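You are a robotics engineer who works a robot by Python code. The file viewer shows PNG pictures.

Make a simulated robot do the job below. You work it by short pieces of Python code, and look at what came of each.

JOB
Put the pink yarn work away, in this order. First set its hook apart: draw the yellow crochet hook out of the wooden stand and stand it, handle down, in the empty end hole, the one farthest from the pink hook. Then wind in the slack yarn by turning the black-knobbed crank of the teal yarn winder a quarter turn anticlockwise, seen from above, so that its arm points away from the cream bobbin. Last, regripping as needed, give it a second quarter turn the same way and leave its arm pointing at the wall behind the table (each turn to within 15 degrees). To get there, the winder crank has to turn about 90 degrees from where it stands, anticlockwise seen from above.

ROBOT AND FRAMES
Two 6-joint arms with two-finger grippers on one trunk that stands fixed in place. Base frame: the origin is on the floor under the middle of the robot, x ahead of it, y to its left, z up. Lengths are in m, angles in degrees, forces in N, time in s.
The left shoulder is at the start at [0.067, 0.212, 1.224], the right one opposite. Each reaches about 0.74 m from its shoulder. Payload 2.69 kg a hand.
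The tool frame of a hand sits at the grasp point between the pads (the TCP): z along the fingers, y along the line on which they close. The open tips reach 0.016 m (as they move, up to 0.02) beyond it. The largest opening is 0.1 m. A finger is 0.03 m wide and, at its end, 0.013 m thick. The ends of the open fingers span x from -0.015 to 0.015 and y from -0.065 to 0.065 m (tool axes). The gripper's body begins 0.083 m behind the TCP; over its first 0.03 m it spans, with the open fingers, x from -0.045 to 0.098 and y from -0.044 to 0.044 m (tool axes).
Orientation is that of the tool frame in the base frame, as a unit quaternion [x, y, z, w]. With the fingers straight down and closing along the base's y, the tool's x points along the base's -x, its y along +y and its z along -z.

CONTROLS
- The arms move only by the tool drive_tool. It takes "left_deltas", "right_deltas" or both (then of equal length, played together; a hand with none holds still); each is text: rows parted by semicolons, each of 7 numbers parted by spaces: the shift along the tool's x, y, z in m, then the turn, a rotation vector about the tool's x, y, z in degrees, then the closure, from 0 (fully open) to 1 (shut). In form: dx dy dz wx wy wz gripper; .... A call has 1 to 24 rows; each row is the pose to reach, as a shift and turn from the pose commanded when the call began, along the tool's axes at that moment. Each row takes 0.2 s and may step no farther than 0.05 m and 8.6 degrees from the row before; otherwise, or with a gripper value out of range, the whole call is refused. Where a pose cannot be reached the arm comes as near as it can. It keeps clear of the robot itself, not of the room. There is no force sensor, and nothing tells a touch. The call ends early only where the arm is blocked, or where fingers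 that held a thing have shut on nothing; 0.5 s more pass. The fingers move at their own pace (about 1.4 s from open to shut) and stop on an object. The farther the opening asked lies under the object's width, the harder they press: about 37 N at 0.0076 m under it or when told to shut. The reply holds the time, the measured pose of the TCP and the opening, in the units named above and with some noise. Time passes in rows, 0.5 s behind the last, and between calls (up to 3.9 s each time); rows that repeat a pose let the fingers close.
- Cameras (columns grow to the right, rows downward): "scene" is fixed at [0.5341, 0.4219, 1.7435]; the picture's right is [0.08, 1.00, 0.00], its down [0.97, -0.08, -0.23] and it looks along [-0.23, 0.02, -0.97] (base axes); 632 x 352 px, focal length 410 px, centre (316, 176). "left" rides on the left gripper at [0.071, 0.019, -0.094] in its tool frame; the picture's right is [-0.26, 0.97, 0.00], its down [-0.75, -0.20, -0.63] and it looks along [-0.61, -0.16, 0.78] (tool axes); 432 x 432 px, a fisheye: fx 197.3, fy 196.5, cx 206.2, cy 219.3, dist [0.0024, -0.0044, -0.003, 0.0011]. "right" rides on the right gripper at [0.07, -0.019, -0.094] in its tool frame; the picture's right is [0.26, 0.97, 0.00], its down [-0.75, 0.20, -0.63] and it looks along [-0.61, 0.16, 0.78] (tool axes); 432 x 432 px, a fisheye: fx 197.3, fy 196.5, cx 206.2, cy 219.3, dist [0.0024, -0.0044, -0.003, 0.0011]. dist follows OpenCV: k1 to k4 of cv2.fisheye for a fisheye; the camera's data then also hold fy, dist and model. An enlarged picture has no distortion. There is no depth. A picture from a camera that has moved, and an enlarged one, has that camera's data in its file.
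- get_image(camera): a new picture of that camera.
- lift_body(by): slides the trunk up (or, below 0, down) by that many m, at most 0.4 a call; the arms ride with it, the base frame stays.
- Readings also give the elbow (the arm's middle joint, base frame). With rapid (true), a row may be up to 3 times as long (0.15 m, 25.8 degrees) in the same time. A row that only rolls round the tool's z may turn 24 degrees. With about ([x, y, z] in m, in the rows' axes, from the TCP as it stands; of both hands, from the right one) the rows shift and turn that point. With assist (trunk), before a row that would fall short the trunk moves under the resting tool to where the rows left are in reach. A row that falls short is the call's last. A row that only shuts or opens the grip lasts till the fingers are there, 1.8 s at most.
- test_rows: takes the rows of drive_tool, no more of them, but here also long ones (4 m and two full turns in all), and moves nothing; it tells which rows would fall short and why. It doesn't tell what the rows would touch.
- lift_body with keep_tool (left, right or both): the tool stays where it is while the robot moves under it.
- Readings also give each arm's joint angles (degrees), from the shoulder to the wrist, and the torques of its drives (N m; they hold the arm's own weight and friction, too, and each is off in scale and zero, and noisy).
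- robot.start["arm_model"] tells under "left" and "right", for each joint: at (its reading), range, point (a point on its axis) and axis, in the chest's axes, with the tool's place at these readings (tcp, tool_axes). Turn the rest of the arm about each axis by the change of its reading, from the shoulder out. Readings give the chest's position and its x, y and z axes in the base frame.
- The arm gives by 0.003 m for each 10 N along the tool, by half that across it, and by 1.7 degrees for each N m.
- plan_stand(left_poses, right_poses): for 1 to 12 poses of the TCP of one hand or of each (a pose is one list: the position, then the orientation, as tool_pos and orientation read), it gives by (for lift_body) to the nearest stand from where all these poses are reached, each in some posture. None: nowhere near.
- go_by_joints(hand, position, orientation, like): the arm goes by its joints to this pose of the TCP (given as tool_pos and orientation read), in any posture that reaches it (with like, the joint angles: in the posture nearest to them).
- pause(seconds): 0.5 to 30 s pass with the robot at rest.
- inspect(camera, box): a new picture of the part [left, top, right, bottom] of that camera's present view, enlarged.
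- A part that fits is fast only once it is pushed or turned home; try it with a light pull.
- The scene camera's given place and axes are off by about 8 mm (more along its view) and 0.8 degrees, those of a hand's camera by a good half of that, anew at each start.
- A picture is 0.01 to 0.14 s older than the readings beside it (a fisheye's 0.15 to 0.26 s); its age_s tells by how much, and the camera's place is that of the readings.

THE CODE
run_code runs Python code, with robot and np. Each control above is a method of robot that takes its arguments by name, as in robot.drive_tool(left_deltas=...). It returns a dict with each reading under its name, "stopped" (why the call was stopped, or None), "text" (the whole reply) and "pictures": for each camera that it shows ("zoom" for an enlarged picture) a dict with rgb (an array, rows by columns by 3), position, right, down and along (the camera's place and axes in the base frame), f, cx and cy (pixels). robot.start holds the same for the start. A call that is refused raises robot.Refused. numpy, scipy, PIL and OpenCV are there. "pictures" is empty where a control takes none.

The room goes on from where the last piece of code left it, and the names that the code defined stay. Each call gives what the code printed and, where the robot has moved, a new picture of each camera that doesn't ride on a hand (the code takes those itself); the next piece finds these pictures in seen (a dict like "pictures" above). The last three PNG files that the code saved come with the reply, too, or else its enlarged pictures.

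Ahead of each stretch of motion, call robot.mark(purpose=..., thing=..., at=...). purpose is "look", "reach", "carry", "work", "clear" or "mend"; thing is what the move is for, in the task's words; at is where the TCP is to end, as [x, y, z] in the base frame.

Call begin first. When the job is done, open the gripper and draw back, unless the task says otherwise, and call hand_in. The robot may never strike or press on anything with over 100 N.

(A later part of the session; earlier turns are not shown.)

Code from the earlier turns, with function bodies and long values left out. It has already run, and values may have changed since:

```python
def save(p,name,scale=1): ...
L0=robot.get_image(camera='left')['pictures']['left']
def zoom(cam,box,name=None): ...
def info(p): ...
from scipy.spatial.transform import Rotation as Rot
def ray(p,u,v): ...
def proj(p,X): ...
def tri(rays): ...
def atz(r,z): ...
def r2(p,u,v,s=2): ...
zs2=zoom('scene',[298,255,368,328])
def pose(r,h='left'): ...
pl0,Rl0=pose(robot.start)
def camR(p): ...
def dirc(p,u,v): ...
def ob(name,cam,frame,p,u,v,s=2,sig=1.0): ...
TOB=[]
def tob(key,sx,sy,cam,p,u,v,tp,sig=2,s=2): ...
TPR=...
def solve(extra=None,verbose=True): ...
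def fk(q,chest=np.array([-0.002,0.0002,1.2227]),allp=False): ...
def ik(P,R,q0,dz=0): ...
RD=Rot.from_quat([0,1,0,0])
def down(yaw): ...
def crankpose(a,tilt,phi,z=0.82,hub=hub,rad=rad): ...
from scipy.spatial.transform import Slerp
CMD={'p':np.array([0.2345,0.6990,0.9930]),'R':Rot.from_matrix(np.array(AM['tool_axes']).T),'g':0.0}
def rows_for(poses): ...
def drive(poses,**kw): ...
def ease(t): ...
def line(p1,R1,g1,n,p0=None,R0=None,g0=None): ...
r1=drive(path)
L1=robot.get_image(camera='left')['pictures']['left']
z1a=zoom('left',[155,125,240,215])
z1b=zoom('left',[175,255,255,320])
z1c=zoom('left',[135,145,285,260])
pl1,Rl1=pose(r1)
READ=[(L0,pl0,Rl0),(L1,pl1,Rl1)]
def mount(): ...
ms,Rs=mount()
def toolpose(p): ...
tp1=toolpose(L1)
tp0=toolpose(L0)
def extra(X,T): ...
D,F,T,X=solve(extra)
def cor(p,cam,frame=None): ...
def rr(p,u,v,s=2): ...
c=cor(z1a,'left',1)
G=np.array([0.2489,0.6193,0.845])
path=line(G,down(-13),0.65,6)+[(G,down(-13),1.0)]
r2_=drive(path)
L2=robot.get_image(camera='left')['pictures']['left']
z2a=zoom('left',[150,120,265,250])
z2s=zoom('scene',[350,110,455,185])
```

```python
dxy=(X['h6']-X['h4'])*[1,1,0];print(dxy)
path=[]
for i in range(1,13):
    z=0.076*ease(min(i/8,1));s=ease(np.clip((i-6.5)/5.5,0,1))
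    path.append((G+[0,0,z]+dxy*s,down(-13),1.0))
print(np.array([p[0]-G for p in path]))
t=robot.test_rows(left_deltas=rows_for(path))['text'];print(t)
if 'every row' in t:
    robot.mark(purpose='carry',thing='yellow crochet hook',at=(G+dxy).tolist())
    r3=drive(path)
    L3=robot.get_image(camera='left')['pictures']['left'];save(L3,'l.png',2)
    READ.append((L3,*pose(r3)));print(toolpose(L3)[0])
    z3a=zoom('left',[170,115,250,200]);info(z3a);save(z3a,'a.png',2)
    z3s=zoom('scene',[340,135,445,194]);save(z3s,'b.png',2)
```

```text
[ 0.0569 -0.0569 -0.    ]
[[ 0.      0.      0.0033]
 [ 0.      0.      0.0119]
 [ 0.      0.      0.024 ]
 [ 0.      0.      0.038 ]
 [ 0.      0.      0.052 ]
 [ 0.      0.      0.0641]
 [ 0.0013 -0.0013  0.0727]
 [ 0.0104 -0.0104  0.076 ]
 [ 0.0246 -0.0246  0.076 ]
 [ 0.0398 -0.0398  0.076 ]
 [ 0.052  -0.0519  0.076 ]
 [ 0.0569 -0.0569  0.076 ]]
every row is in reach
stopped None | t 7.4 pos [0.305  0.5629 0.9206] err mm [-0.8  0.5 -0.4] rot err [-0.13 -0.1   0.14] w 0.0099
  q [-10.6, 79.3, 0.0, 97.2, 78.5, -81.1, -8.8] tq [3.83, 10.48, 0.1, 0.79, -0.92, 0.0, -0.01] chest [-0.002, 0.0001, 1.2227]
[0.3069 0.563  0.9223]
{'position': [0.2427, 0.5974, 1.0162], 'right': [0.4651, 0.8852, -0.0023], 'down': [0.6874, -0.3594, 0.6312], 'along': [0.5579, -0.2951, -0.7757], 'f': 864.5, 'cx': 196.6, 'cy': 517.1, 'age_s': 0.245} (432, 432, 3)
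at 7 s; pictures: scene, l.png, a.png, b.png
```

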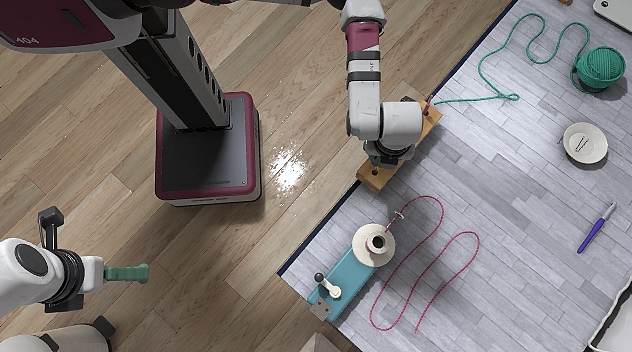

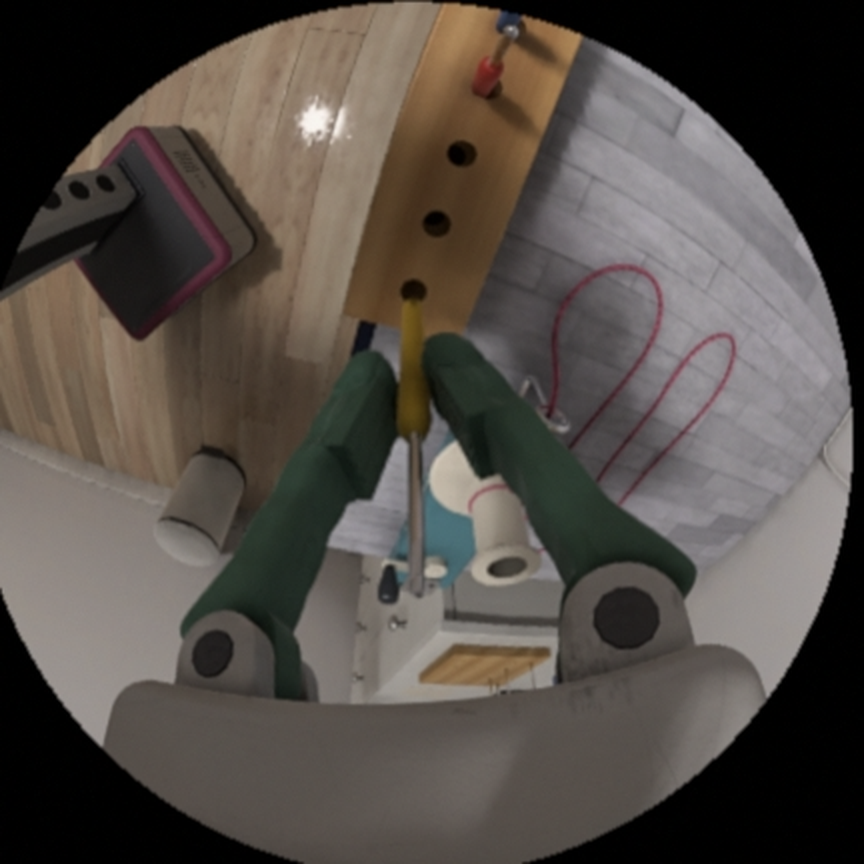

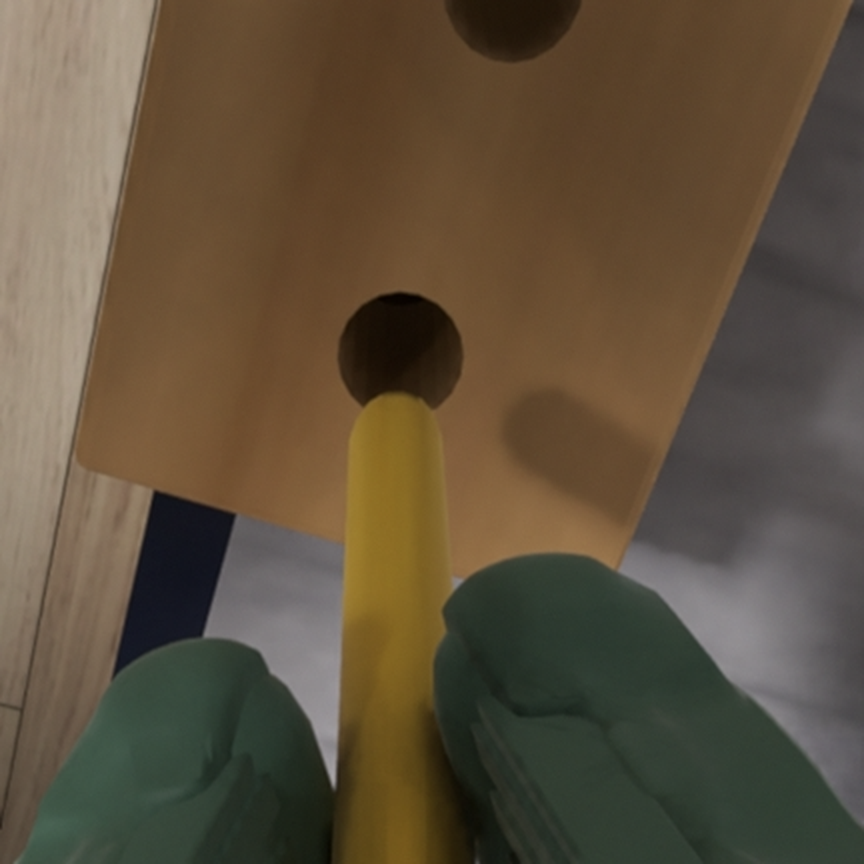

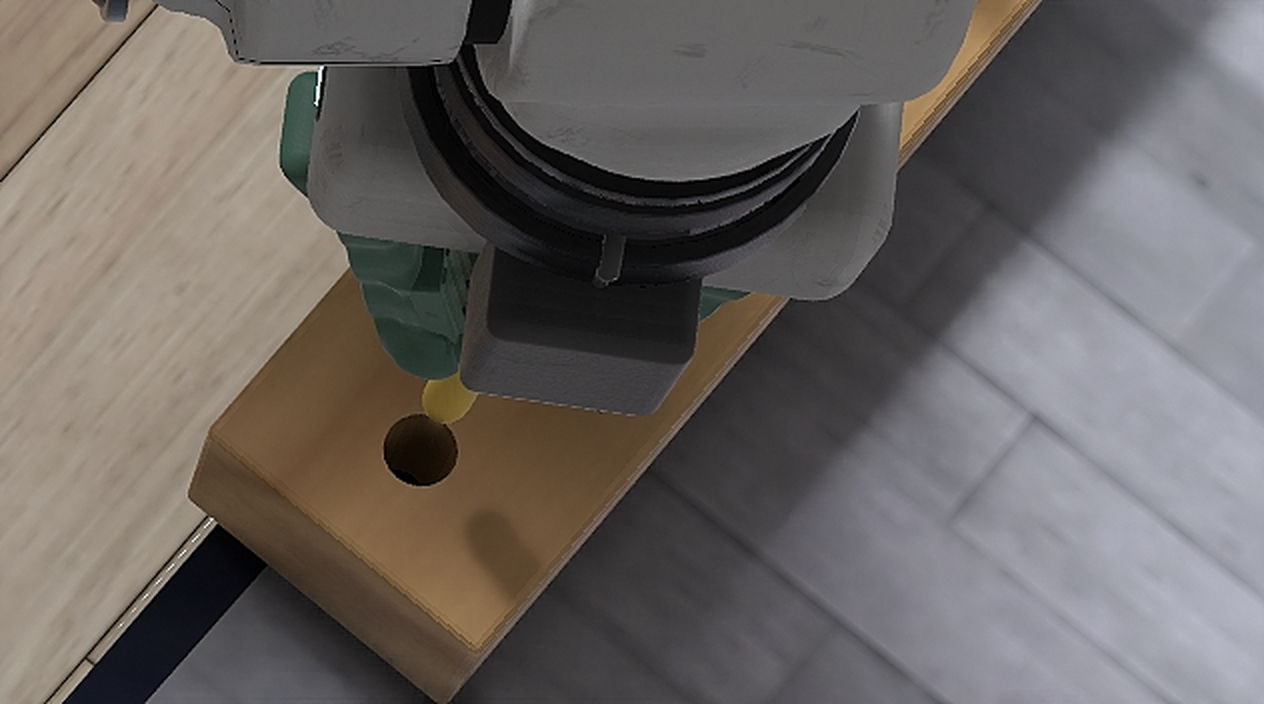

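```python
import inspect as _i
ob('h6','left',3,z3a,400.5,354);ob('h5','left',3,L3,436,223,sig=.5);ob('h4','left',3,L3,461,153.5,sig=.5)
ob('bob','left',3,L3,506,566,sig=.7)
ob('ybot','left',3,z3a,396,441,sig=2);ob('ybot','scene',0,z3s,446,398,sig=1.5);ob('h6','scene',0,z3s,420.5,450,sig=.7)
D,F,T,X=solve(extra)
print('bottom - hole',X['ybot']-X['h6'])
c=cor(z3a,'left',3);s=cor(z3s,'scene')
a=tri([rr(c,400.5,354),rr(s,420.5,450)]);b=tri([rr(c,396,441),rr(s,446,398)]);print(a,b,b[0]-a[0])
c=cor(L3,'left',3)
print('tip',atz(rr(c,417,591),0.8988+.076),'sh',atz(rr(c,414,436),.8546+.076))
```

```text
scene [ -6.6657  -1.3852 -10.9938] [ 0.1616 -0.7078 -0.3708] sd [4.3 3.6 2.7] [0.25 0.27 0.14]
left [-0.8311  1.247   6.1331] [-0.2394 -0.1356  0.1616] sd [0.4 2.2 2.2] [0.22 0.19 0.16]
right [ 2.4545 -1.182  -4.2987] [ 0.0517  0.3459 -0.1296] sd [2.8 2.7 3.8] [0.28 0.32 0.24]
pad [ 0.0107  0.045  -0.0147] [0.3 1.  3.3]
ear [0.0152 0.0568 0.008 ] [0.4 1.1 1.9]
pad1 [ 0.0107  0.027  -0.0141] [0.3 0.6 3.3]
b1 [0.5973 0.4084 0.7838] [1.5 1.2 3.6]
b2 [0.6129 0.424  0.7838] [1.5 1.3 3.6]
bob [0.4758 0.5443 0.8707] [1.1 0.9 3. ]
h2 [0.1921 0.6765 0.799 ] [1.5 1.  3. ]
h3 [0.2207 0.6479 0.799 ] [1.4 1.  3. ]
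h4 [0.2493 0.6195 0.799 ] [1.3 0.9 3. ]
h5 [0.2778 0.5911 0.799 ] [1.2 0.8 3. ]
h6 [0.3065 0.5626 0.799 ] [1.2 0.8 3. ]
hub [0.5748 0.4463 0.7902] [1.5 1.2 3.7]
knob [0.5404 0.4118 0.8274] [1.3 1.2 3.7]
ptip [0.1614 0.694  0.8962] [1.5 1.  3.7]
ring [0.4139 0.6064 0.8149] [1.4 1.1 3.2]
rsh [0.2194 0.6404 0.8554] [1.3 0.9 3.1]
rtip [0.2184 0.637  0.8981] [1.3 0.7 2.9]
sc1 [0.1224 0.6975 0.7988] [1.7 1.1 3.1]
sc2 [0.1704 0.7462 0.7988] [1.6 1.2 3.1]
tc [0.5333 0.3197 0.7409] [1.6 1.5 4.9]
ybot [0.3045 0.5633 0.8335] [1.2 0.8 3.2]
ysh [0.2475 0.6122 0.8543] [1.3 0.8 3. ]
ytip [0.2468 0.6087 0.8985] [1.2 0.7 2.8]
big [] cost 14.170168022328752
bottom - hole [-0.002   0.0006  0.0345]
(array([0.3065, 0.5626, 0.7996]), [0.0001, 0.0001]) (array([0.3045, 0.5633, 0.8335]), [0.0001, 0.0001]) [-0.002   0.0007  0.0339]
tip [0.3072 0.563  0.9748] sh [0.3044 0.5639 0.9306]
at 7 s; pictures: none, as the robot has not moved
```

```python
p0=CMD['p'].copy();cx=np.array([0.0018,-0.0006,0]);E=G+dxy+cx+[0,0,0.0005]
path=[];n=9
for i in range(1,n+1):
    path.append((p0+cx*min(i/2,1)+[0,0,(E[2]-p0[2])*ease(i/n)],down(-13),1.0))
robot.mark(purpose='carry',thing='yellow crochet hook',at=E.tolist())
r4=drive(path)
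L4=robot.get_image(camera='left')['pictures']['left'];save(L4,'l.png',2)
READ.append((L4,*pose(r4)));print(toolpose(L4)[0])
z4a=zoom('left',[150,130,265,310]);save(z4a,'a.png',2)
```

```text
stopped None | t 9.5 pos [0.3084 0.5607 0.8452] err mm [ 0.8 -1.1 -0.3] rot err [-0.13 -0.1   0.14] w 0.0099
  q [-4.5, 61.9, 0.0, 87.6, 62.2, -84.4, -16.4] tq [4.12, 10.84, -0.21, 2.5, -0.9, -0.04, 0.07] chest [-0.002, 0.0002, 1.2227]
[0.3083 0.5608 0.8459]
at 10 s; pictures: scene, l.png, a.png
```

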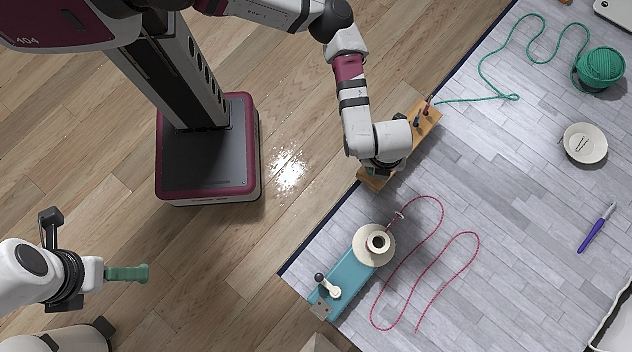

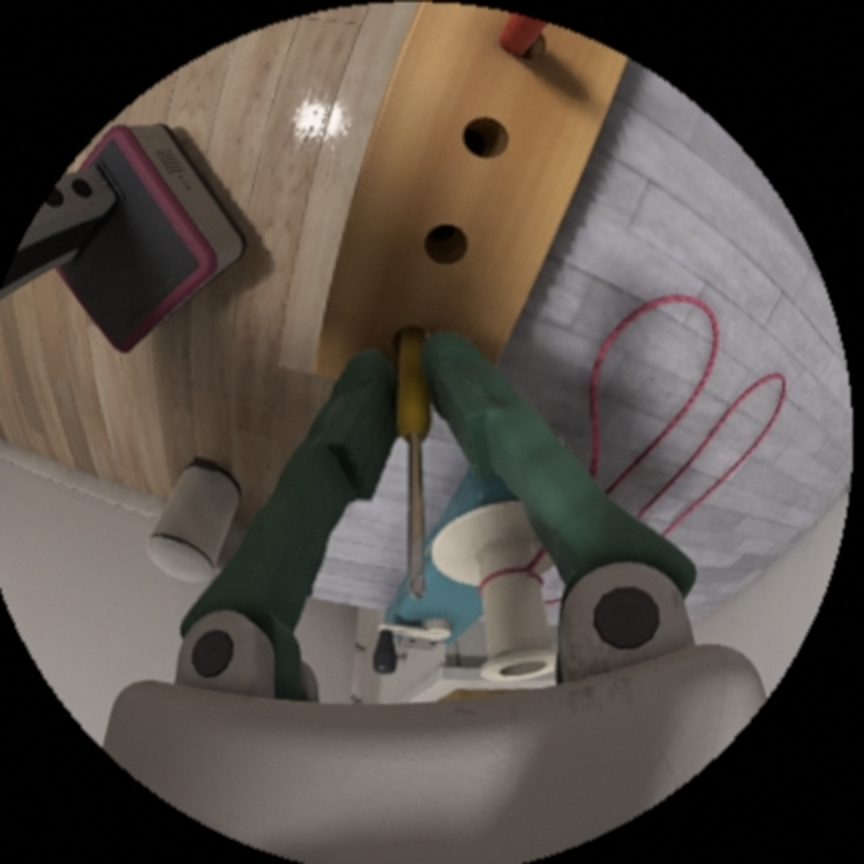

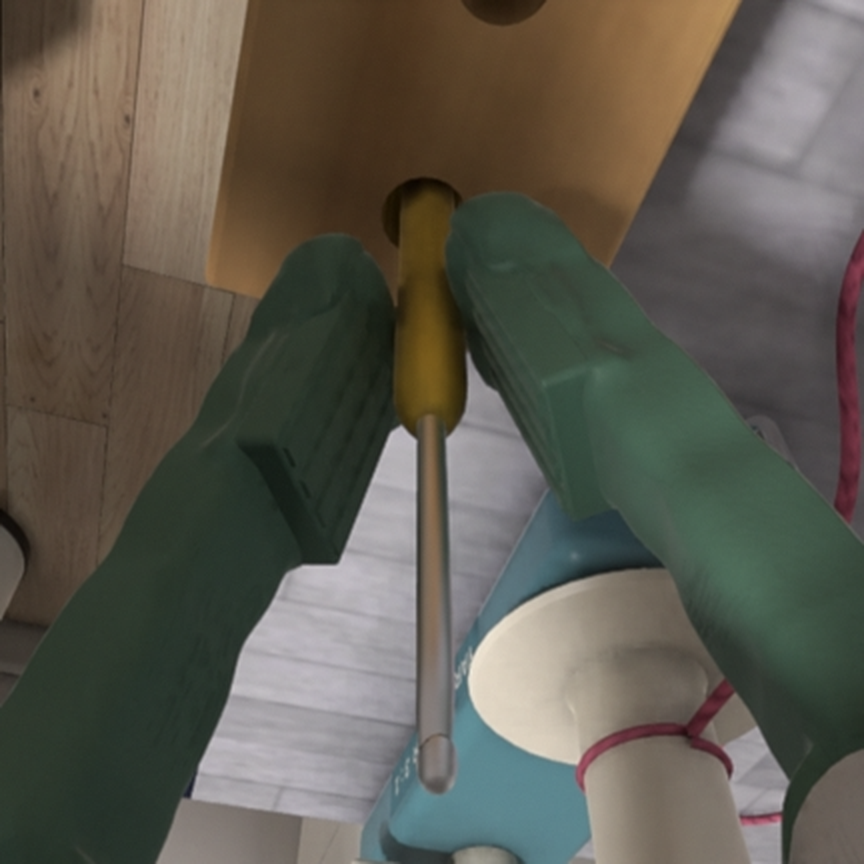

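```python
z4b=zoom('left',[172,295,242,350]);save(z4b,'a.png',2)
c=cor(z1b,'left',1);kn=X['knob']
def onaxis(r,xy):
    o,d=r;t=np.dot(xy-o[:2],d[:2])/np.dot(d[:2],d[:2]);return o+t*d
print('knob dia',np.linalg.norm(onaxis(rr(c,81,615),kn[:2])-onaxis(rr(c,175,622),kn[:2])),'base',onaxis(rr(c,140,478),kn[:2]),'wide',onaxis(rr(c,131,588),kn[:2]))
s=cor(zs2,'scene');print(np.linalg.norm(atz(rr(s,450,217),.825)-atz(rr(s,544,217),.825)))
hub=X['hub'].copy();rad=np.linalg.norm((kn-hub)[:2]);print(hub,rad)
PIN=0.014
def cpose(a,tilt,phi,z=0.821):
    R_=Rot.from_euler('z',a+phi,degrees=True)*Rot.from_euler('y',-tilt,degrees=True)*RD
    P_=np.array([hub[0]+rad*np.cos(np.radians(a)),hub[1]+rad*np.sin(np.radians(a)),z])
    return P_-R_.apply([0,0,PIN]),R_
for dz in [0,-0.06,-0.1]:
  for phi in [0,15,25]:
    for t0,t1 in [(-5,28),(0,24),(0,30)]:
        es=[];qs=[]
        for a in np.linspace(-135,45,7):
            q=np.array([45,30,0,50,25,-85,a+phi-5.])
            q,e=ik(*cpose(a,t0+(t1-t0)*(a+135)/180,phi),q,dz);es.append(e);qs.append(q.copy())
        qs=np.array(qs);print(dz,phi,t0,t1,round(max(es),1),np.round(qs[:,3]),np.round(qs[:,5]),np.round(qs[[0,-1],6]))
```

```text
knob dia 0.02076459359736753 base [0.5405 0.4119 0.7943] wide [0.5405 0.4119 0.8203]
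0.021472714769546843
[0.5748 0.4463 0.7902] 0.04874871621678193
0 0 -5 28 32.5 [42. 17. 18. 19. 19. 17. 13.] [-85. -75. -72. -66. -58. -50. -45.] [-142.   41.]
0 0 0 24 32.2 [17. 18. 18. 19. 18. 17. 14.] [-77. -76. -72. -66. -58. -51. -49.] [-148.   38.]
0 0 0 30 30.2 [17. 18. 19. 19. 19. 17. 12.] [-77. -76. -72. -65. -56. -48. -44.] [-148.   43.]
0 15 -5 28 26.5 [39. 17. 18. 18. 18. 15. 11.] [-85. -75. -71. -64. -56. -49. -48.] [-127.   60.]
0 15 0 24 25.9 [17. 18. 18. 18. 18. 15. 12.] [-77. -76. -71. -64. -57. -51. -50.] [-133.   56.]
0 15 0 30 23.1 [17. 18. 19. 19. 18. 15. 10.] [-77. -76. -71. -63. -54. -47. -47.] [-133.   63.]
0 25 -5 28 26.7 [36. 17. 18. 18. 17. 14. 10.] [-84. -75. -71. -63. -55. -49. -50.] [-117.   72.]
0 25 0 24 30.2 [17. 18. 18. 18. 17. 14. 11.] [-77. -75. -70. -63. -56. -51. -52.] [-123.   68.]
0 25 0 30 25.2 [17. 18. 19. 19. 17. 13. 10.] [-77. -76. -70. -62. -53. -47. -49.] [-123.   74.]
-0.06 0 -5 28 19.8 [57. 19. 18. 19. 19. 23. 37.] [-99. -85. -81. -75. -67. -63. -67.] [-138.   40.]
-0.06 0 0 24 19.4 [46. 18. 19. 19. 19. 17. 22.] [-98. -86. -82. -75. -68. -61. -63.] [-142.   36.]
-0.06 0 0 30 17.2 [46. 18. 19. 20. 19. 37. 41.] [-98. -86. -82. -75. -66. -66. -67.] [-142.   41.]
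-0.06 15 -5 28 13.5 [55. 22. 18. 19. 18. 20. 11.] [-99. -87. -81. -74. -66. -62. -58.] [-124.   57.]
-0.06 15 0 24 12.9 [46. 18. 19. 19. 18. 16. 12.] [-98. -85. -81. -74. -66. -61. -60.] [-127.   54.]
-0.06 15 0 30 10.7 [46. 18. 19. 19. 18. 34. 17.] [-98. -85. -81. -73. -64. -66. -60.] [-127.   58.]
-0.06 25 -5 28 10.8 [54. 24. 18. 18. 17. 14. 11.] [-99. -87. -80. -73. -65. -59. -60.] [-114.   68.]
-0.06 25 0 24 14.9 [46. 18. 19. 18. 17. 15. 12.] [-98. -85. -80. -73. -66. -61. -62.] [-117.   65.]
-0.06 25 0 30 8.9 [46. 18. 19. 19. 28. 27. 10.] [-98. -85. -80. -72. -68. -64. -59.] [-117.   70.]
-0.1 0 -5 28 13.9 [63. 38. 18. 19. 19. 40. 47.] [-106.  -99.  -87.  -81.  -73.  -75.  -76.] [-136.   40.]
-0.1 0 0 24 13.5 [53. 26. 19. 19. 19. 29. 38.] [-106.  -95.  -87.  -81.  -74.  -73.  -76.] [-139.   37.]
-0.1 0 0 30 11.3 [53. 18. 19. 20. 20. 47. 50.] [-106.  -92.  -87.  -80.  -72.  -75.  -76.] [-139.   41.]
-0.1 15 -5 28 7.6 [61. 39. 18. 19. 18. 38. 32.] [-107.  -99.  -86.  -80.  -72.  -75.  -74.] [-122.   55.]
-0.1 15 0 24 6.9 [53. 34. 19. 19. 18. 27. 13.] [-106.  -98.  -86.  -80.  -72.  -72.  -66.] [-124.   52.]
-0.1 15 0 30 5.0 [53. 31. 19. 19. 39. 45. 36.] [-106.  -97.  -86.  -79.  -78.  -76.  -74.] [-124.   56.]
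-0.1 25 -5 28 4.0 [60. 39. 18. 18. 28. 33. 11.] [-107. -100.  -86.  -79.  -76.  -74.  -66.] [-112.   66.]
-0.1 25 0 24 7.8 [53. 37. 19. 19. 17. 15. 12.] [-106.  -99.  -86.  -79.  -72.  -67.  -67.] [-114.   63.]
-0.1 25 0 30 1.1 [53. 36. 19. 31. 42. 40. 10.] [-106.  -98.  -86.  -83.  -79.  -75.  -65.] [-114.   67.]
at 10 s; pictures: a.png
```

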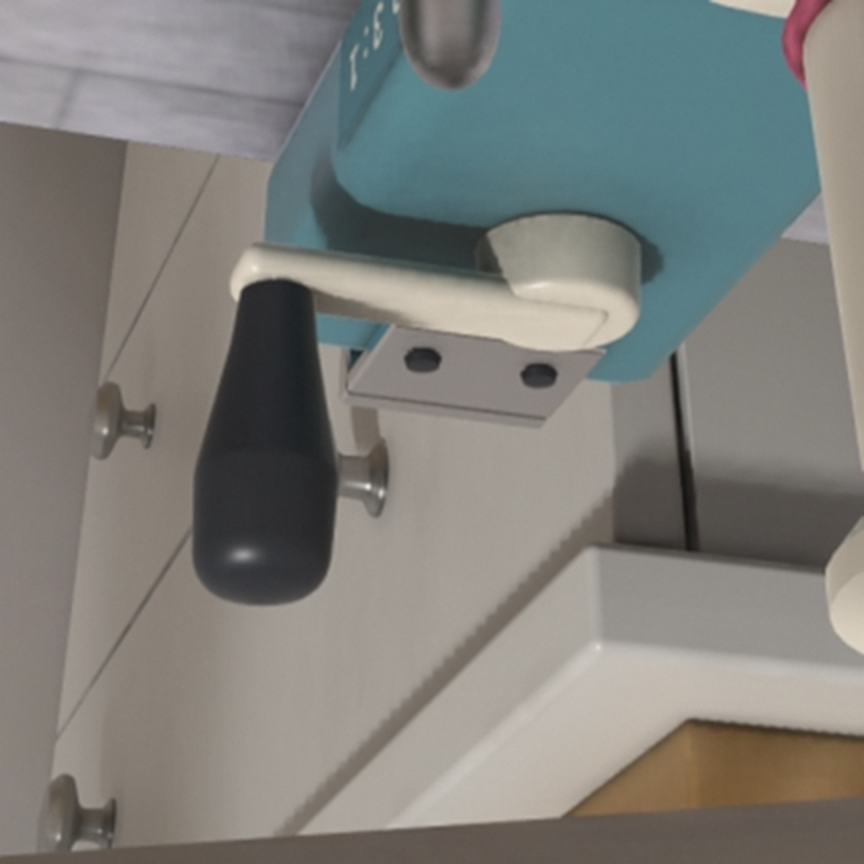

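```python
def cpose(a,lam,az=30,phi=0,z=0.822):
    ax=np.array([np.sin(np.radians(az)),-np.cos(np.radians(az)),0])
    R_=Rot.from_rotvec(ax*np.radians(lam))*down(a+phi)
    P_=np.array([hub[0]+rad*np.cos(np.radians(a)),hub[1]+rad*np.sin(np.radians(a)),z])
    return P_-R_.apply([0,0,PIN]),R_
print(cpose(0,20)[1].apply([0,0,1]))
from scipy.interpolate import PchipInterpolator as PI
for dz in [-0.08,-0.1,-0.12]:
  for ls,azs in [([0,4,11,20,25],[20,10,5,15,30]),([2,7,15,23,26],[0,-5,-5,10,30]),([2,6,14,22,26],[25,25,25,25,25])]:
        A=[-135,-90,-45,0,45];fl=PI(A,ls);fa=PI(A,azs)
        es=[];qs=[];sl=[]
        for a in np.linspace(-135,45,9):
            q=np.array([45,30,0,50,25,-85,a-5.])
            P_,R_=cpose(a,fl(a),fa(a));sl.append(np.degrees(np.arcsin(R_.apply([0,1,0])[2])))
            q,e=ik(P_,R_,q,dz);es.append(e);qs.append(q.copy())
        qs=np.array(qs);print(dz,ls,round(max(es),1),np.round(qs[:,3]),np.round(qs[:,5]),np.round(qs[[0,-1],6]),'side',np.round(sl))
```

```text
[ 0.2962  0.171  -0.9397]
-0.08 [0, 4, 11, 20, 25] 1.9 [50. 47. 39. 28. 17. 17. 28. 36. 44.] [-102.  -99.  -93.  -85.  -75.  -70.  -70.  -71.  -72.] [-140.   37.] side [ 0.  1.  4.  7.  8.  8.  5. -0. -6.]
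-0.08 [2, 7, 15, 23, 26] 0.0 [55. 53. 48. 42. 37. 37. 40. 43. 46.] [-103. -100.  -95.  -88.  -81.  -76.  -72.  -71.  -72.] [-139.   37.] side [ 1.  4.  7. 10. 10.  7.  4. -1. -7.]
-0.08 [2, 6, 14, 22, 26] 0.0 [56. 52. 46. 40. 36. 35. 37. 40. 47.] [-103. -100.  -95.  -88.  -82.  -76.  -72.  -71.  -72.] [-139.   37.] side [ 1.  2.  5. 10. 13. 13.  9.  1. -9.]
-0.1 [0, 4, 11, 20, 25] 0.0 [54. 50. 43. 35. 25. 28. 35. 41. 48.] [-106. -103.  -98.  -90.  -81.  -77.  -76.  -75.  -77.] [-139.   37.] side [ 0.  1.  4.  7.  8.  8.  5. -0. -6.]
-0.1 [2, 7, 15, 23, 26] 0.0 [58. 56. 51. 47. 42. 42. 45. 47. 50.] [-106. -103.  -98.  -92.  -86.  -80.  -77.  -75.  -76.] [-138.   38.] side [ 1.  4.  7. 10. 10.  7.  4. -1. -7.]
-0.1 [2, 6, 14, 22, 26] 0.0 [58. 55. 49. 44. 41. 40. 42. 45. 51.] [-106. -104.  -99.  -92.  -86.  -81.  -77.  -76.  -76.] [-138.   38.] side [ 1.  2.  5. 10. 13. 13.  9.  1. -9.]
-0.12 [0, 4, 11, 20, 25] 0.0 [56. 53. 47. 39. 32. 34. 40. 45. 51.] [-110. -107. -101.  -95.  -87.  -83.  -80.  -79.  -80.] [-138.   38.] side [ 0.  1.  4.  7.  8.  8.  5. -0. -6.]
-0.12 [2, 7, 15, 23, 26] 0.0 [61. 59. 54. 50. 45. 46. 48. 50. 53.] [-109. -107. -102.  -96.  -89.  -84.  -81.  -79.  -80.] [-137.   38.] side [ 1.  4.  7. 10. 10.  7.  4. -1. -7.]
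-0.12 [2, 6, 14, 22, 26] 0.0 [61. 57. 52. 47. 45. 44. 45. 48. 54.] [-110. -107. -102.  -96.  -90.  -85.  -81.  -80.  -80.] [-137.   38.] side [ 1.  2.  5. 10. 13. 13.  9.  1. -9.]
at 10 s; pictures: none, as the robot has not moved
```

```python
zd=zoom('scene',[280,300,372,352]);save(zd,'a.png',2)
dc=tri([rr(cor(z1b,'left',1),387,721),rr(cor(z4b,'left'),596,548)]);print(dc)
dc2=tri([rr(cor(z1b,'left',1),386,787),rr(cor(z4b,'left'),599,643)]);print(dc2)
print(proj(cor(zd,'scene'),dc2[0])*2)
A=[-135,-90,-45,0,45];fl=PI(A,[3,7.5,14.5,22,25]);fa=PI(A,[0,-5,-5,10,33])
def CP(a): return cpose(a,fl(a),fa(a))
for a in range(-135,46,15):
    P_,R_=CP(a)
    pts=np.array([[x,y,z] for x in(-.045,0,.05,.098) for y in(-.044,0,.044) for z in(-.083,-.113)])
    W=P_+R_.apply(pts);dr=np.maximum(np.linalg.norm(W[:,:2]-X['bob'][:2],axis=1)-.026,0);dzz=np.maximum(W[:,2]-X['bob'][2],0)
    print(a,np.round(P_,4),'bobbin clear',round(np.hypot(dr,dzz).min(),3),'low',round(W[:,2].min(),3))
```

```text
(array([0.7357, 0.3782, 0.7708]), [0.0001, 0.0001])
(array([0.7378, 0.3765, 0.7885]), [0.0001, 0.0001])
[407.5648 972.2927]
-135 [0.5396 0.4118 0.836 ] bobbin clear 0.082 low 0.916
-120 [0.5494 0.4041 0.836 ] bobbin clear 0.076 low 0.914
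-105 [0.5608 0.3993 0.8359] bobbin clear 0.064 low 0.913
-90 [0.573  0.3977 0.8359] bobbin clear 0.056 low 0.911
-75 [0.5851 0.3994 0.8358] bobbin clear 0.054 low 0.905
-60 [0.5963 0.4043 0.8357] bobbin clear 0.058 low 0.898
-45 [0.6058 0.4121 0.8356] bobbin clear 0.055 low 0.89
-30 [0.6129 0.4221 0.8354] bobbin clear 0.044 low 0.883
-15 [0.6172 0.4334 0.8352] bobbin clear 0.034 low 0.877
0 [0.6184 0.4454 0.835 ] bobbin clear 0.037 low 0.873
15 [0.6166 0.4573 0.8349] bobbin clear 0.052 low 0.872
30 [0.6118 0.4683 0.8347] bobbin clear 0.063 low 0.868
45 [0.6044 0.4775 0.8347] bobbin clear 0.07 low 0.866
at 10 s; pictures: a.png
```

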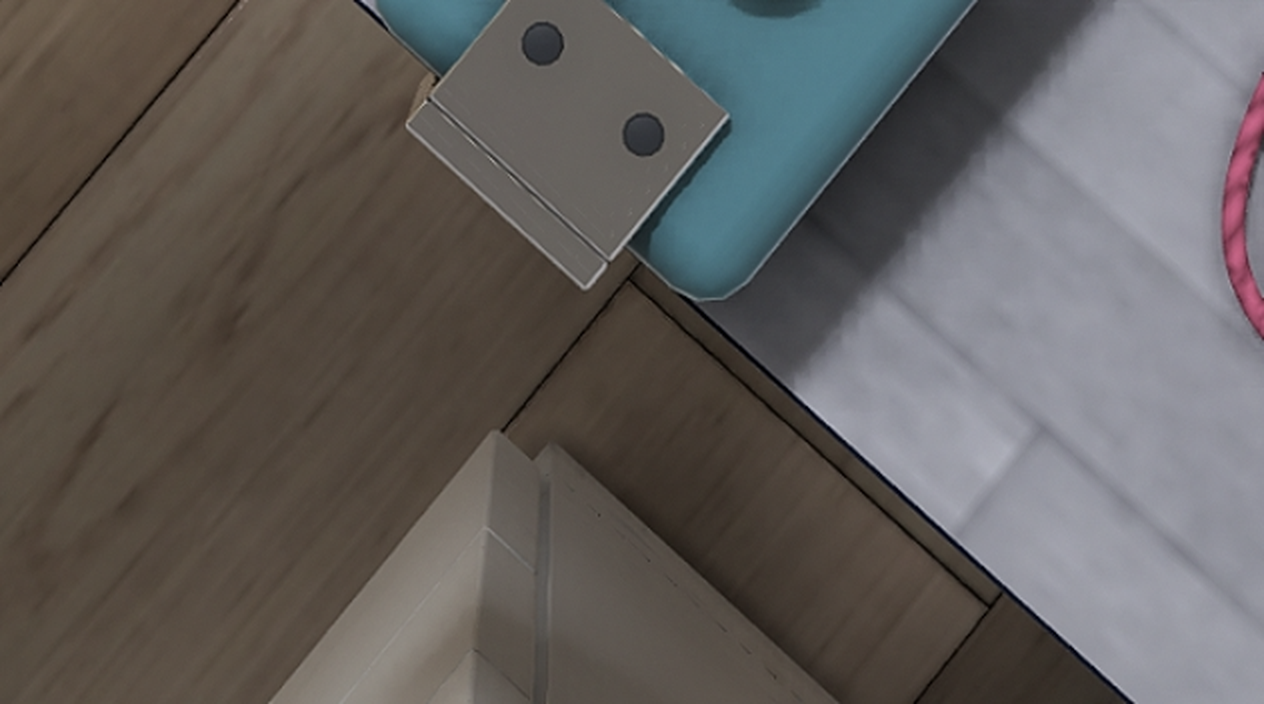

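```python
p0=CMD['p'].copy()
up=p0+[0,0,0.092]
path=[(p0,down(-13),0.55)]+line(up,down(-40),0.5,5,g0=0.55)
t=robot.test_rows(left_deltas=rows_for(path))['text'];print(t)
assert 'every row' in t
robot.mark(purpose='clear',thing='yellow crochet hook',at=up.tolist())
r5=drive(path)
L5=robot.get_image(camera='left')['pictures']['left'];save(L5,'a.png',2);READ.append((L5,*pose(r5)))
Pg,Rg=CP(-135);pre=Pg+[0,0,0.1]
def trap(t,k=0.2):
    v=1/(1-k)
    return v*t*t/(2*k) if t<k else (1-v*(1-t)**2/(2*k) if t>1-k else v*(t-k/2))
sl=Slerp([0,1],Rot.concatenate([CMD['R'],Rg]));n=15
path=[(up+(pre-up)*trap(i/n),sl(min(1,trap(i/n))),0.5) for i in range(1,n+1)]
t=robot.test_rows(left_deltas=rows_for(path))['text'];print(t)
assert 'every row' in t
robot.mark(purpose='reach',thing='black knob of the winder crank',at=Pg.tolist())
r6=drive(path)
L6=robot.get_image(camera='left')['pictures']['left'];save(L6,'l.png',2);READ.append((L6,*pose(r6)));print(toolpose(L6)[0])
z6a=zoom('left',[150,60,280,190]);save(z6a,'b.png',2)
```

```text
every row is in reach
stopped None | t 12.0 pos [0.3074 0.5599 0.9394] err mm [-0.2 -1.9  1.9] rot err [0.04 0.11 0.12] w 0.0494
  q [-11.6, 83.5, 0.0, 99.1, 82.0, -80.2, -34.2] tq [4.02, 11.04, -0.2, 0.52, -0.76, -0.01, -0.02] chest [-0.0019, 0.0001, 1.2227]
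every row is in reach
stopped None | t 15.2 pos [0.5409 0.4107 0.9364] err mm [ 1.3 -1.1  0.4] rot err [-0.26  0.04 -0.08] w 0.0494
  q [45.7, 32.5, 0.0, 61.7, 29.7, -106.6, -136.7] tq [12.83, 6.27, -0.14, 4.47, -0.71, 0.07, 0.06] chest [-0.0019, 0.0001, 1.2227]
[0.5401 0.4119 0.9359]
at 15 s; pictures: scene, a.png, l.png, b.png
```

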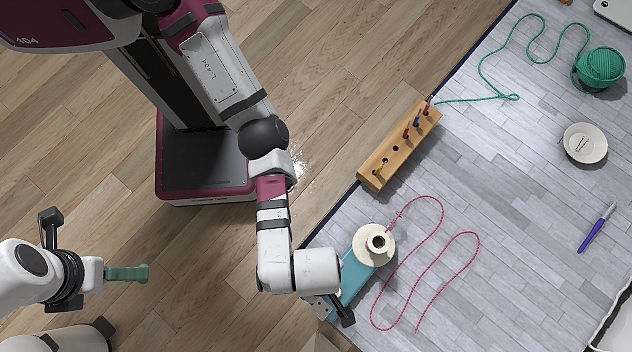

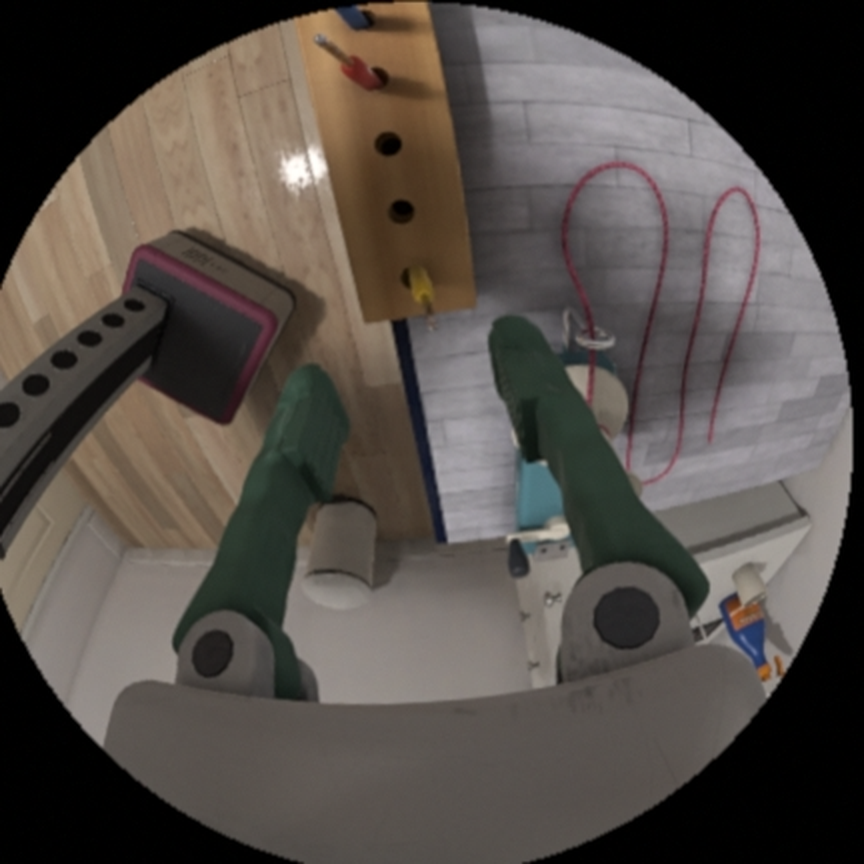

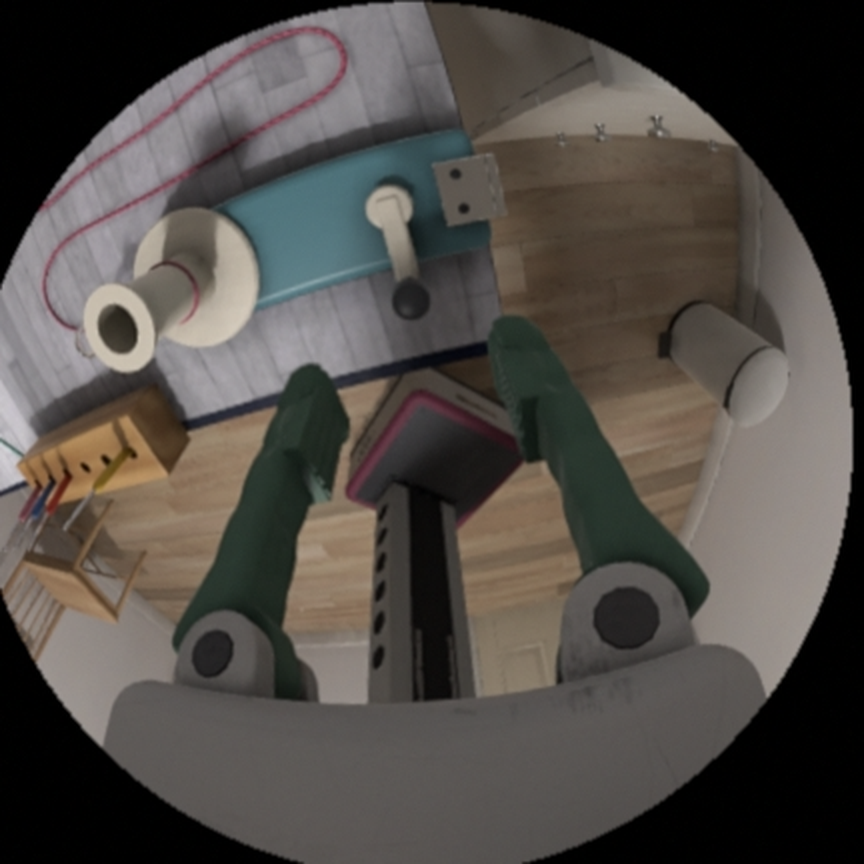

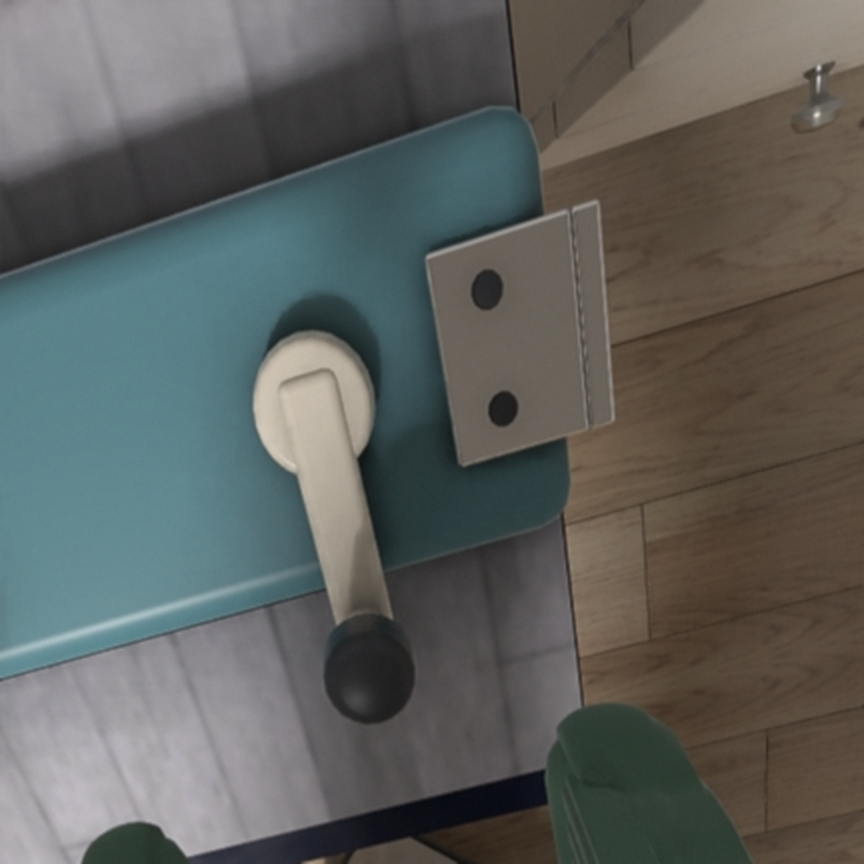

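```python
ob('b1','left',6,z6a,503,409);ob('b2','left',6,z6a,487,289.5);ob('hub','left',6,z6a,314,406.5,sig=1.5);ob('knob','left',6,z6a,370,677,sig=1.5)
ob('bob','left',6,L6,117.5,329,sig=.7)
ob('b1','left',4,z4b,422.5,360);ob('b2','left',4,z4b,539,375);ob('hub','left',4,z4b,560,316,sig=2);ob('knob','left',4,z4b,264,531,sig=3)
ob('h5','left',4,L4,446,244,sig=.5);ob('h4','left',4,L4,485.5,137,sig=.5)
ob('h5','left',5,L5,401,210.5,sig=.5);ob('h4','left',5,L5,388,144,sig=.5)
D,F,T,X=solve(extra)
print(X['hub']-hub,X['knob']-kn,np.linalg.norm((X['knob']-X['hub'])[:2]))
print({k:np.round(v[:3]*1000,1) for k,v in F.items()})
tp=toolpose(L6);print('knob in tool after 0.1 descent',tp[1].inv().apply(np.array([*X['knob'][:2],0.822])-(tp[0]+F[('left',6)][:3]-[0,0,0.1])))
```

```text
scene [ -3.324   -1.76   -11.7545] [ 0.0757 -0.9922 -0.2263] sd [4.1 3.  2.6] [0.19 0.25 0.11]
left [-0.3057  3.4268  7.7769] [-0.1816 -0.3916 -0.0122] sd [0.3 1.9 2. ] [0.17 0.12 0.14]
right [ 1.2764 -0.8025 -4.1044] [ 0.0623  0.255  -0.0941] sd [2.6 2.6 3.7] [0.27 0.3  0.24]
pad [ 0.0103  0.0433 -0.0177] [0.2 0.6 3. ]
ear [0.0153 0.0559 0.0083] [0.5 1.  1.8]
pad1 [ 0.0103  0.026  -0.0171] [0.2 0.4 3. ]
b1 [0.5984 0.4063 0.7837] [0.9 0.7 3.3]
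b2 [0.6142 0.4218 0.7837] [0.9 0.7 3.3]
bob [0.4774 0.5429 0.8706] [0.7 0.7 2.9]
h2 [0.1938 0.6748 0.7993] [0.9 0.8 2.9]
h3 [0.2224 0.6461 0.7994] [0.9 0.8 2.9]
h4 [0.2509 0.6176 0.7993] [0.7 0.6 2.9]
h5 [0.2793 0.5892 0.7994] [0.6 0.5 2.9]
h6 [0.308  0.5608 0.7994] [0.6 0.5 2.9]
hub [0.5764 0.4442 0.7906] [0.9 0.7 3.3]
knob [0.5413 0.4101 0.8278] [0.7 0.7 3.2]
ptip [0.1634 0.6927 0.8964] [1.1 0.9 3.7]
ring [0.4153 0.6046 0.8149] [1.  0.8 3.1]
rsh [0.2212 0.639  0.8558] [0.8 0.7 3. ]
rtip [0.2203 0.6357 0.8986] [0.8 0.6 2.8]
sc1 [0.1243 0.6957 0.7991] [1.1 0.9 3. ]
sc2 [0.1723 0.7443 0.7991] [1. 1. 3.]
tc [0.5343 0.3175 0.7419] [1.  1.  4.7]
ybot [0.3061 0.5617 0.8342] [0.7 0.6 3.1]
ysh [0.2492 0.6108 0.8548] [0.8 0.6 2.9]
ytip [0.2486 0.6075 0.8991] [0.8 0.6 2.8]
big [(('bob', 'left', 6), 3.5), (('ear', 'scene', -1, -1), 1.6)] cost 27.88249929850526
[ 0.0015 -0.0021  0.0004] [ 0.0008 -0.0016  0.0004] 0.04893058086772094
{('left', 0): array([ 0. , -0. , -0.1]), ('left', 1): array([0.2, 0. , 0.3]), ('left', 3): array([-0.7, -0. , -0.2]), ('left', 4): array([0.1, 0.6, 0.1]), ('left', 5): array([ 0.2, -0.1,  0. ]), ('left', 6): array([-0.2, -0.1, -0. ]), ('right', 0): array([-0.,  0.,  0.])}
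knob in tool after 0.1 descent [-0.0007  0.0016  0.014 ]
at 15 s; pictures: none, as the robot has not moved
```

```python
hub=X['hub']-[0.0003,-0.0003,0];rad=0.0488
Pg,Rg=CP(-135)
robot.mark(purpose='reach',thing='black knob of the winder crank',at=Pg.tolist())
r7=robot.lift_body(by=-0.1);print(r7['stopped'],r7['left_tool_pos'],r7['chest position'],r7['left_joint angles'])
CMD['p']=CMD['p']-[0,0,0.1]
assert np.linalg.norm(np.array(r7['left_tool_pos'])-CMD['p'])<0.005
r8=drive([(Pg,Rg,0.65),(Pg,Rg,0.825)])
L8=robot.get_image(camera='left')['pictures']['left'];save(L8,'l.png',2);READ.append((L8,*pose(r8)));print(toolpose(L8)[0])
z8=zoom('left',[140,100,280,250]);save(z8,'a.png',2)
z8r=zoom('right',[295,160,375,225]);save(z8r,'b.png',2)
```

```text
None [0.5396, 0.4113, 0.8367] [0.0005, 0.0, 1.1236] [45.7, 32.6, 0.0, 61.6, 29.7, -106.4, -136.7]
stopped None | t 18.9 pos [0.5408 0.4106 0.8346] err mm [-0.1  0.6 -1.4] rot err [-0.01  0.02  0.07] w 0.0204
  q [45.8, 32.1, 0.0, 61.5, 29.0, -106.3, -136.5] tq [14.76, 7.25, -0.16, 4.88, -1.03, 0.32, 0.01] chest [0.0008, -0.0, 1.1234]
[0.542  0.4096 0.8337]
at 19 s; pictures: scene, l.png, a.png, b.png
```

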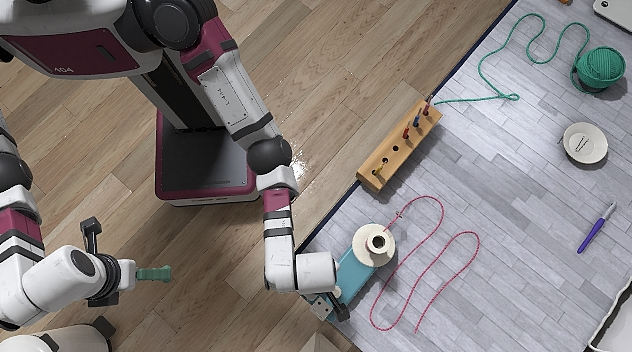

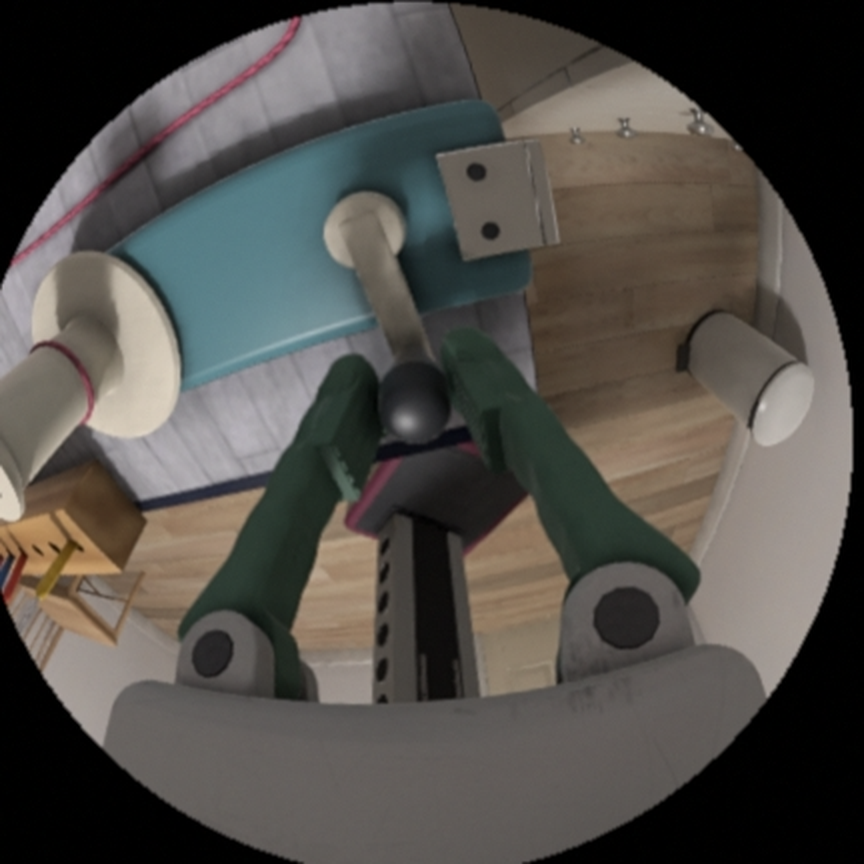

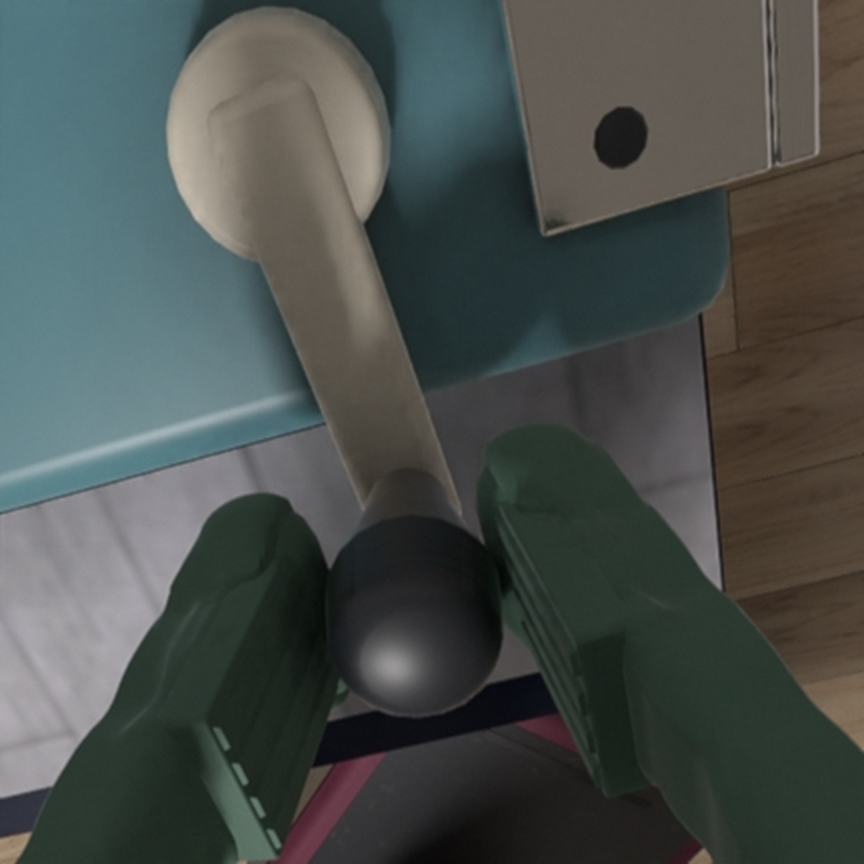

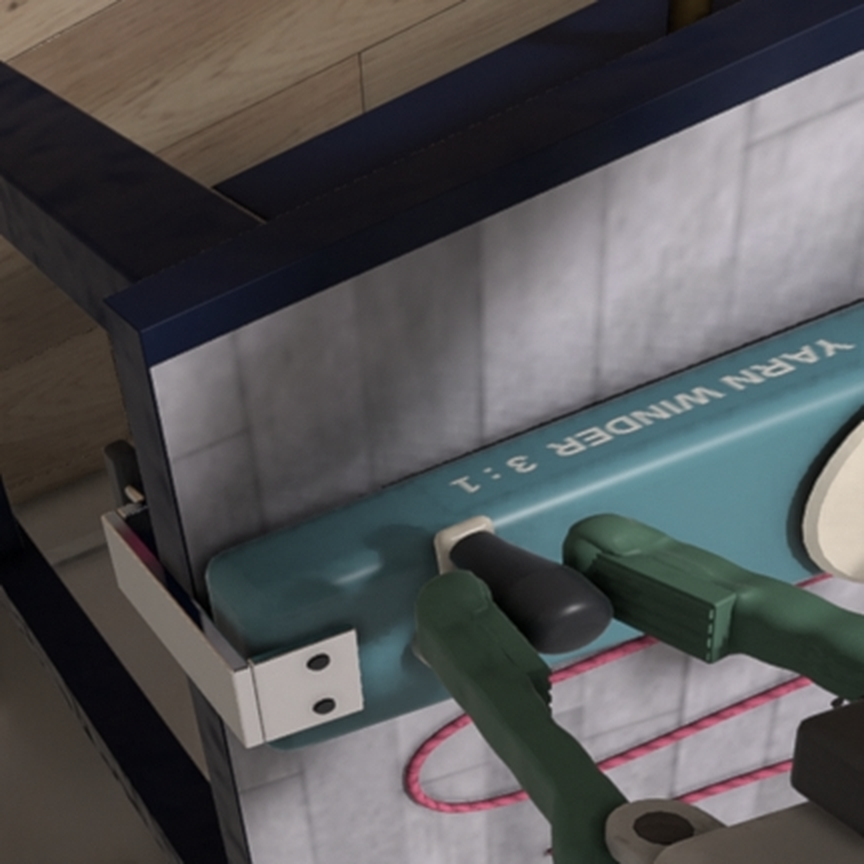

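```python
n=15
path=[(*CP(-135+90*trap(i/n)),0.825) for i in range(1,n+1)]
t=robot.test_rows(left_deltas=rows_for(path))['text'];print(t)
print(robot.test_rows(left_deltas=rows_for([(*CP(a),0.825) for a in np.linspace(-127,44,23)]))['text'])
assert 'every row' in t
robot.mark(purpose='work',thing='winder crank, first quarter turn',at=path[-1][0].tolist())
r9=drive(path)
L9=robot.get_image(camera='left')['pictures']['left'];save(L9,'l.png',2);READ.append((L9,*pose(r9)));print(toolpose(L9)[0])
z9=zoom('left',[130,85,290,250]);save(z9,'a.png',2)
z9r=zoom('right',[295,175,375,240]);save(z9r,'b.png',2)
```

```text
every row is in reach
every row is in reach
stopped None | t 22.2 pos [0.6049 0.4114 0.8329] err mm [-2.2  1.1 -2.7] rot err [-0.26  0.28  0.05] w 0.0209
  q [55.5, 30.9, 0.0, 40.2, 28.2, -85.4, -52.9] tq [18.4, 4.64, -0.11, 6.6, 0.07, 1.1, 0.01] chest [0.0002, 0.0009, 1.1243]
[0.6054 0.4125 0.8325]
at 23 s; pictures: scene, l.png, a.png, b.png
```

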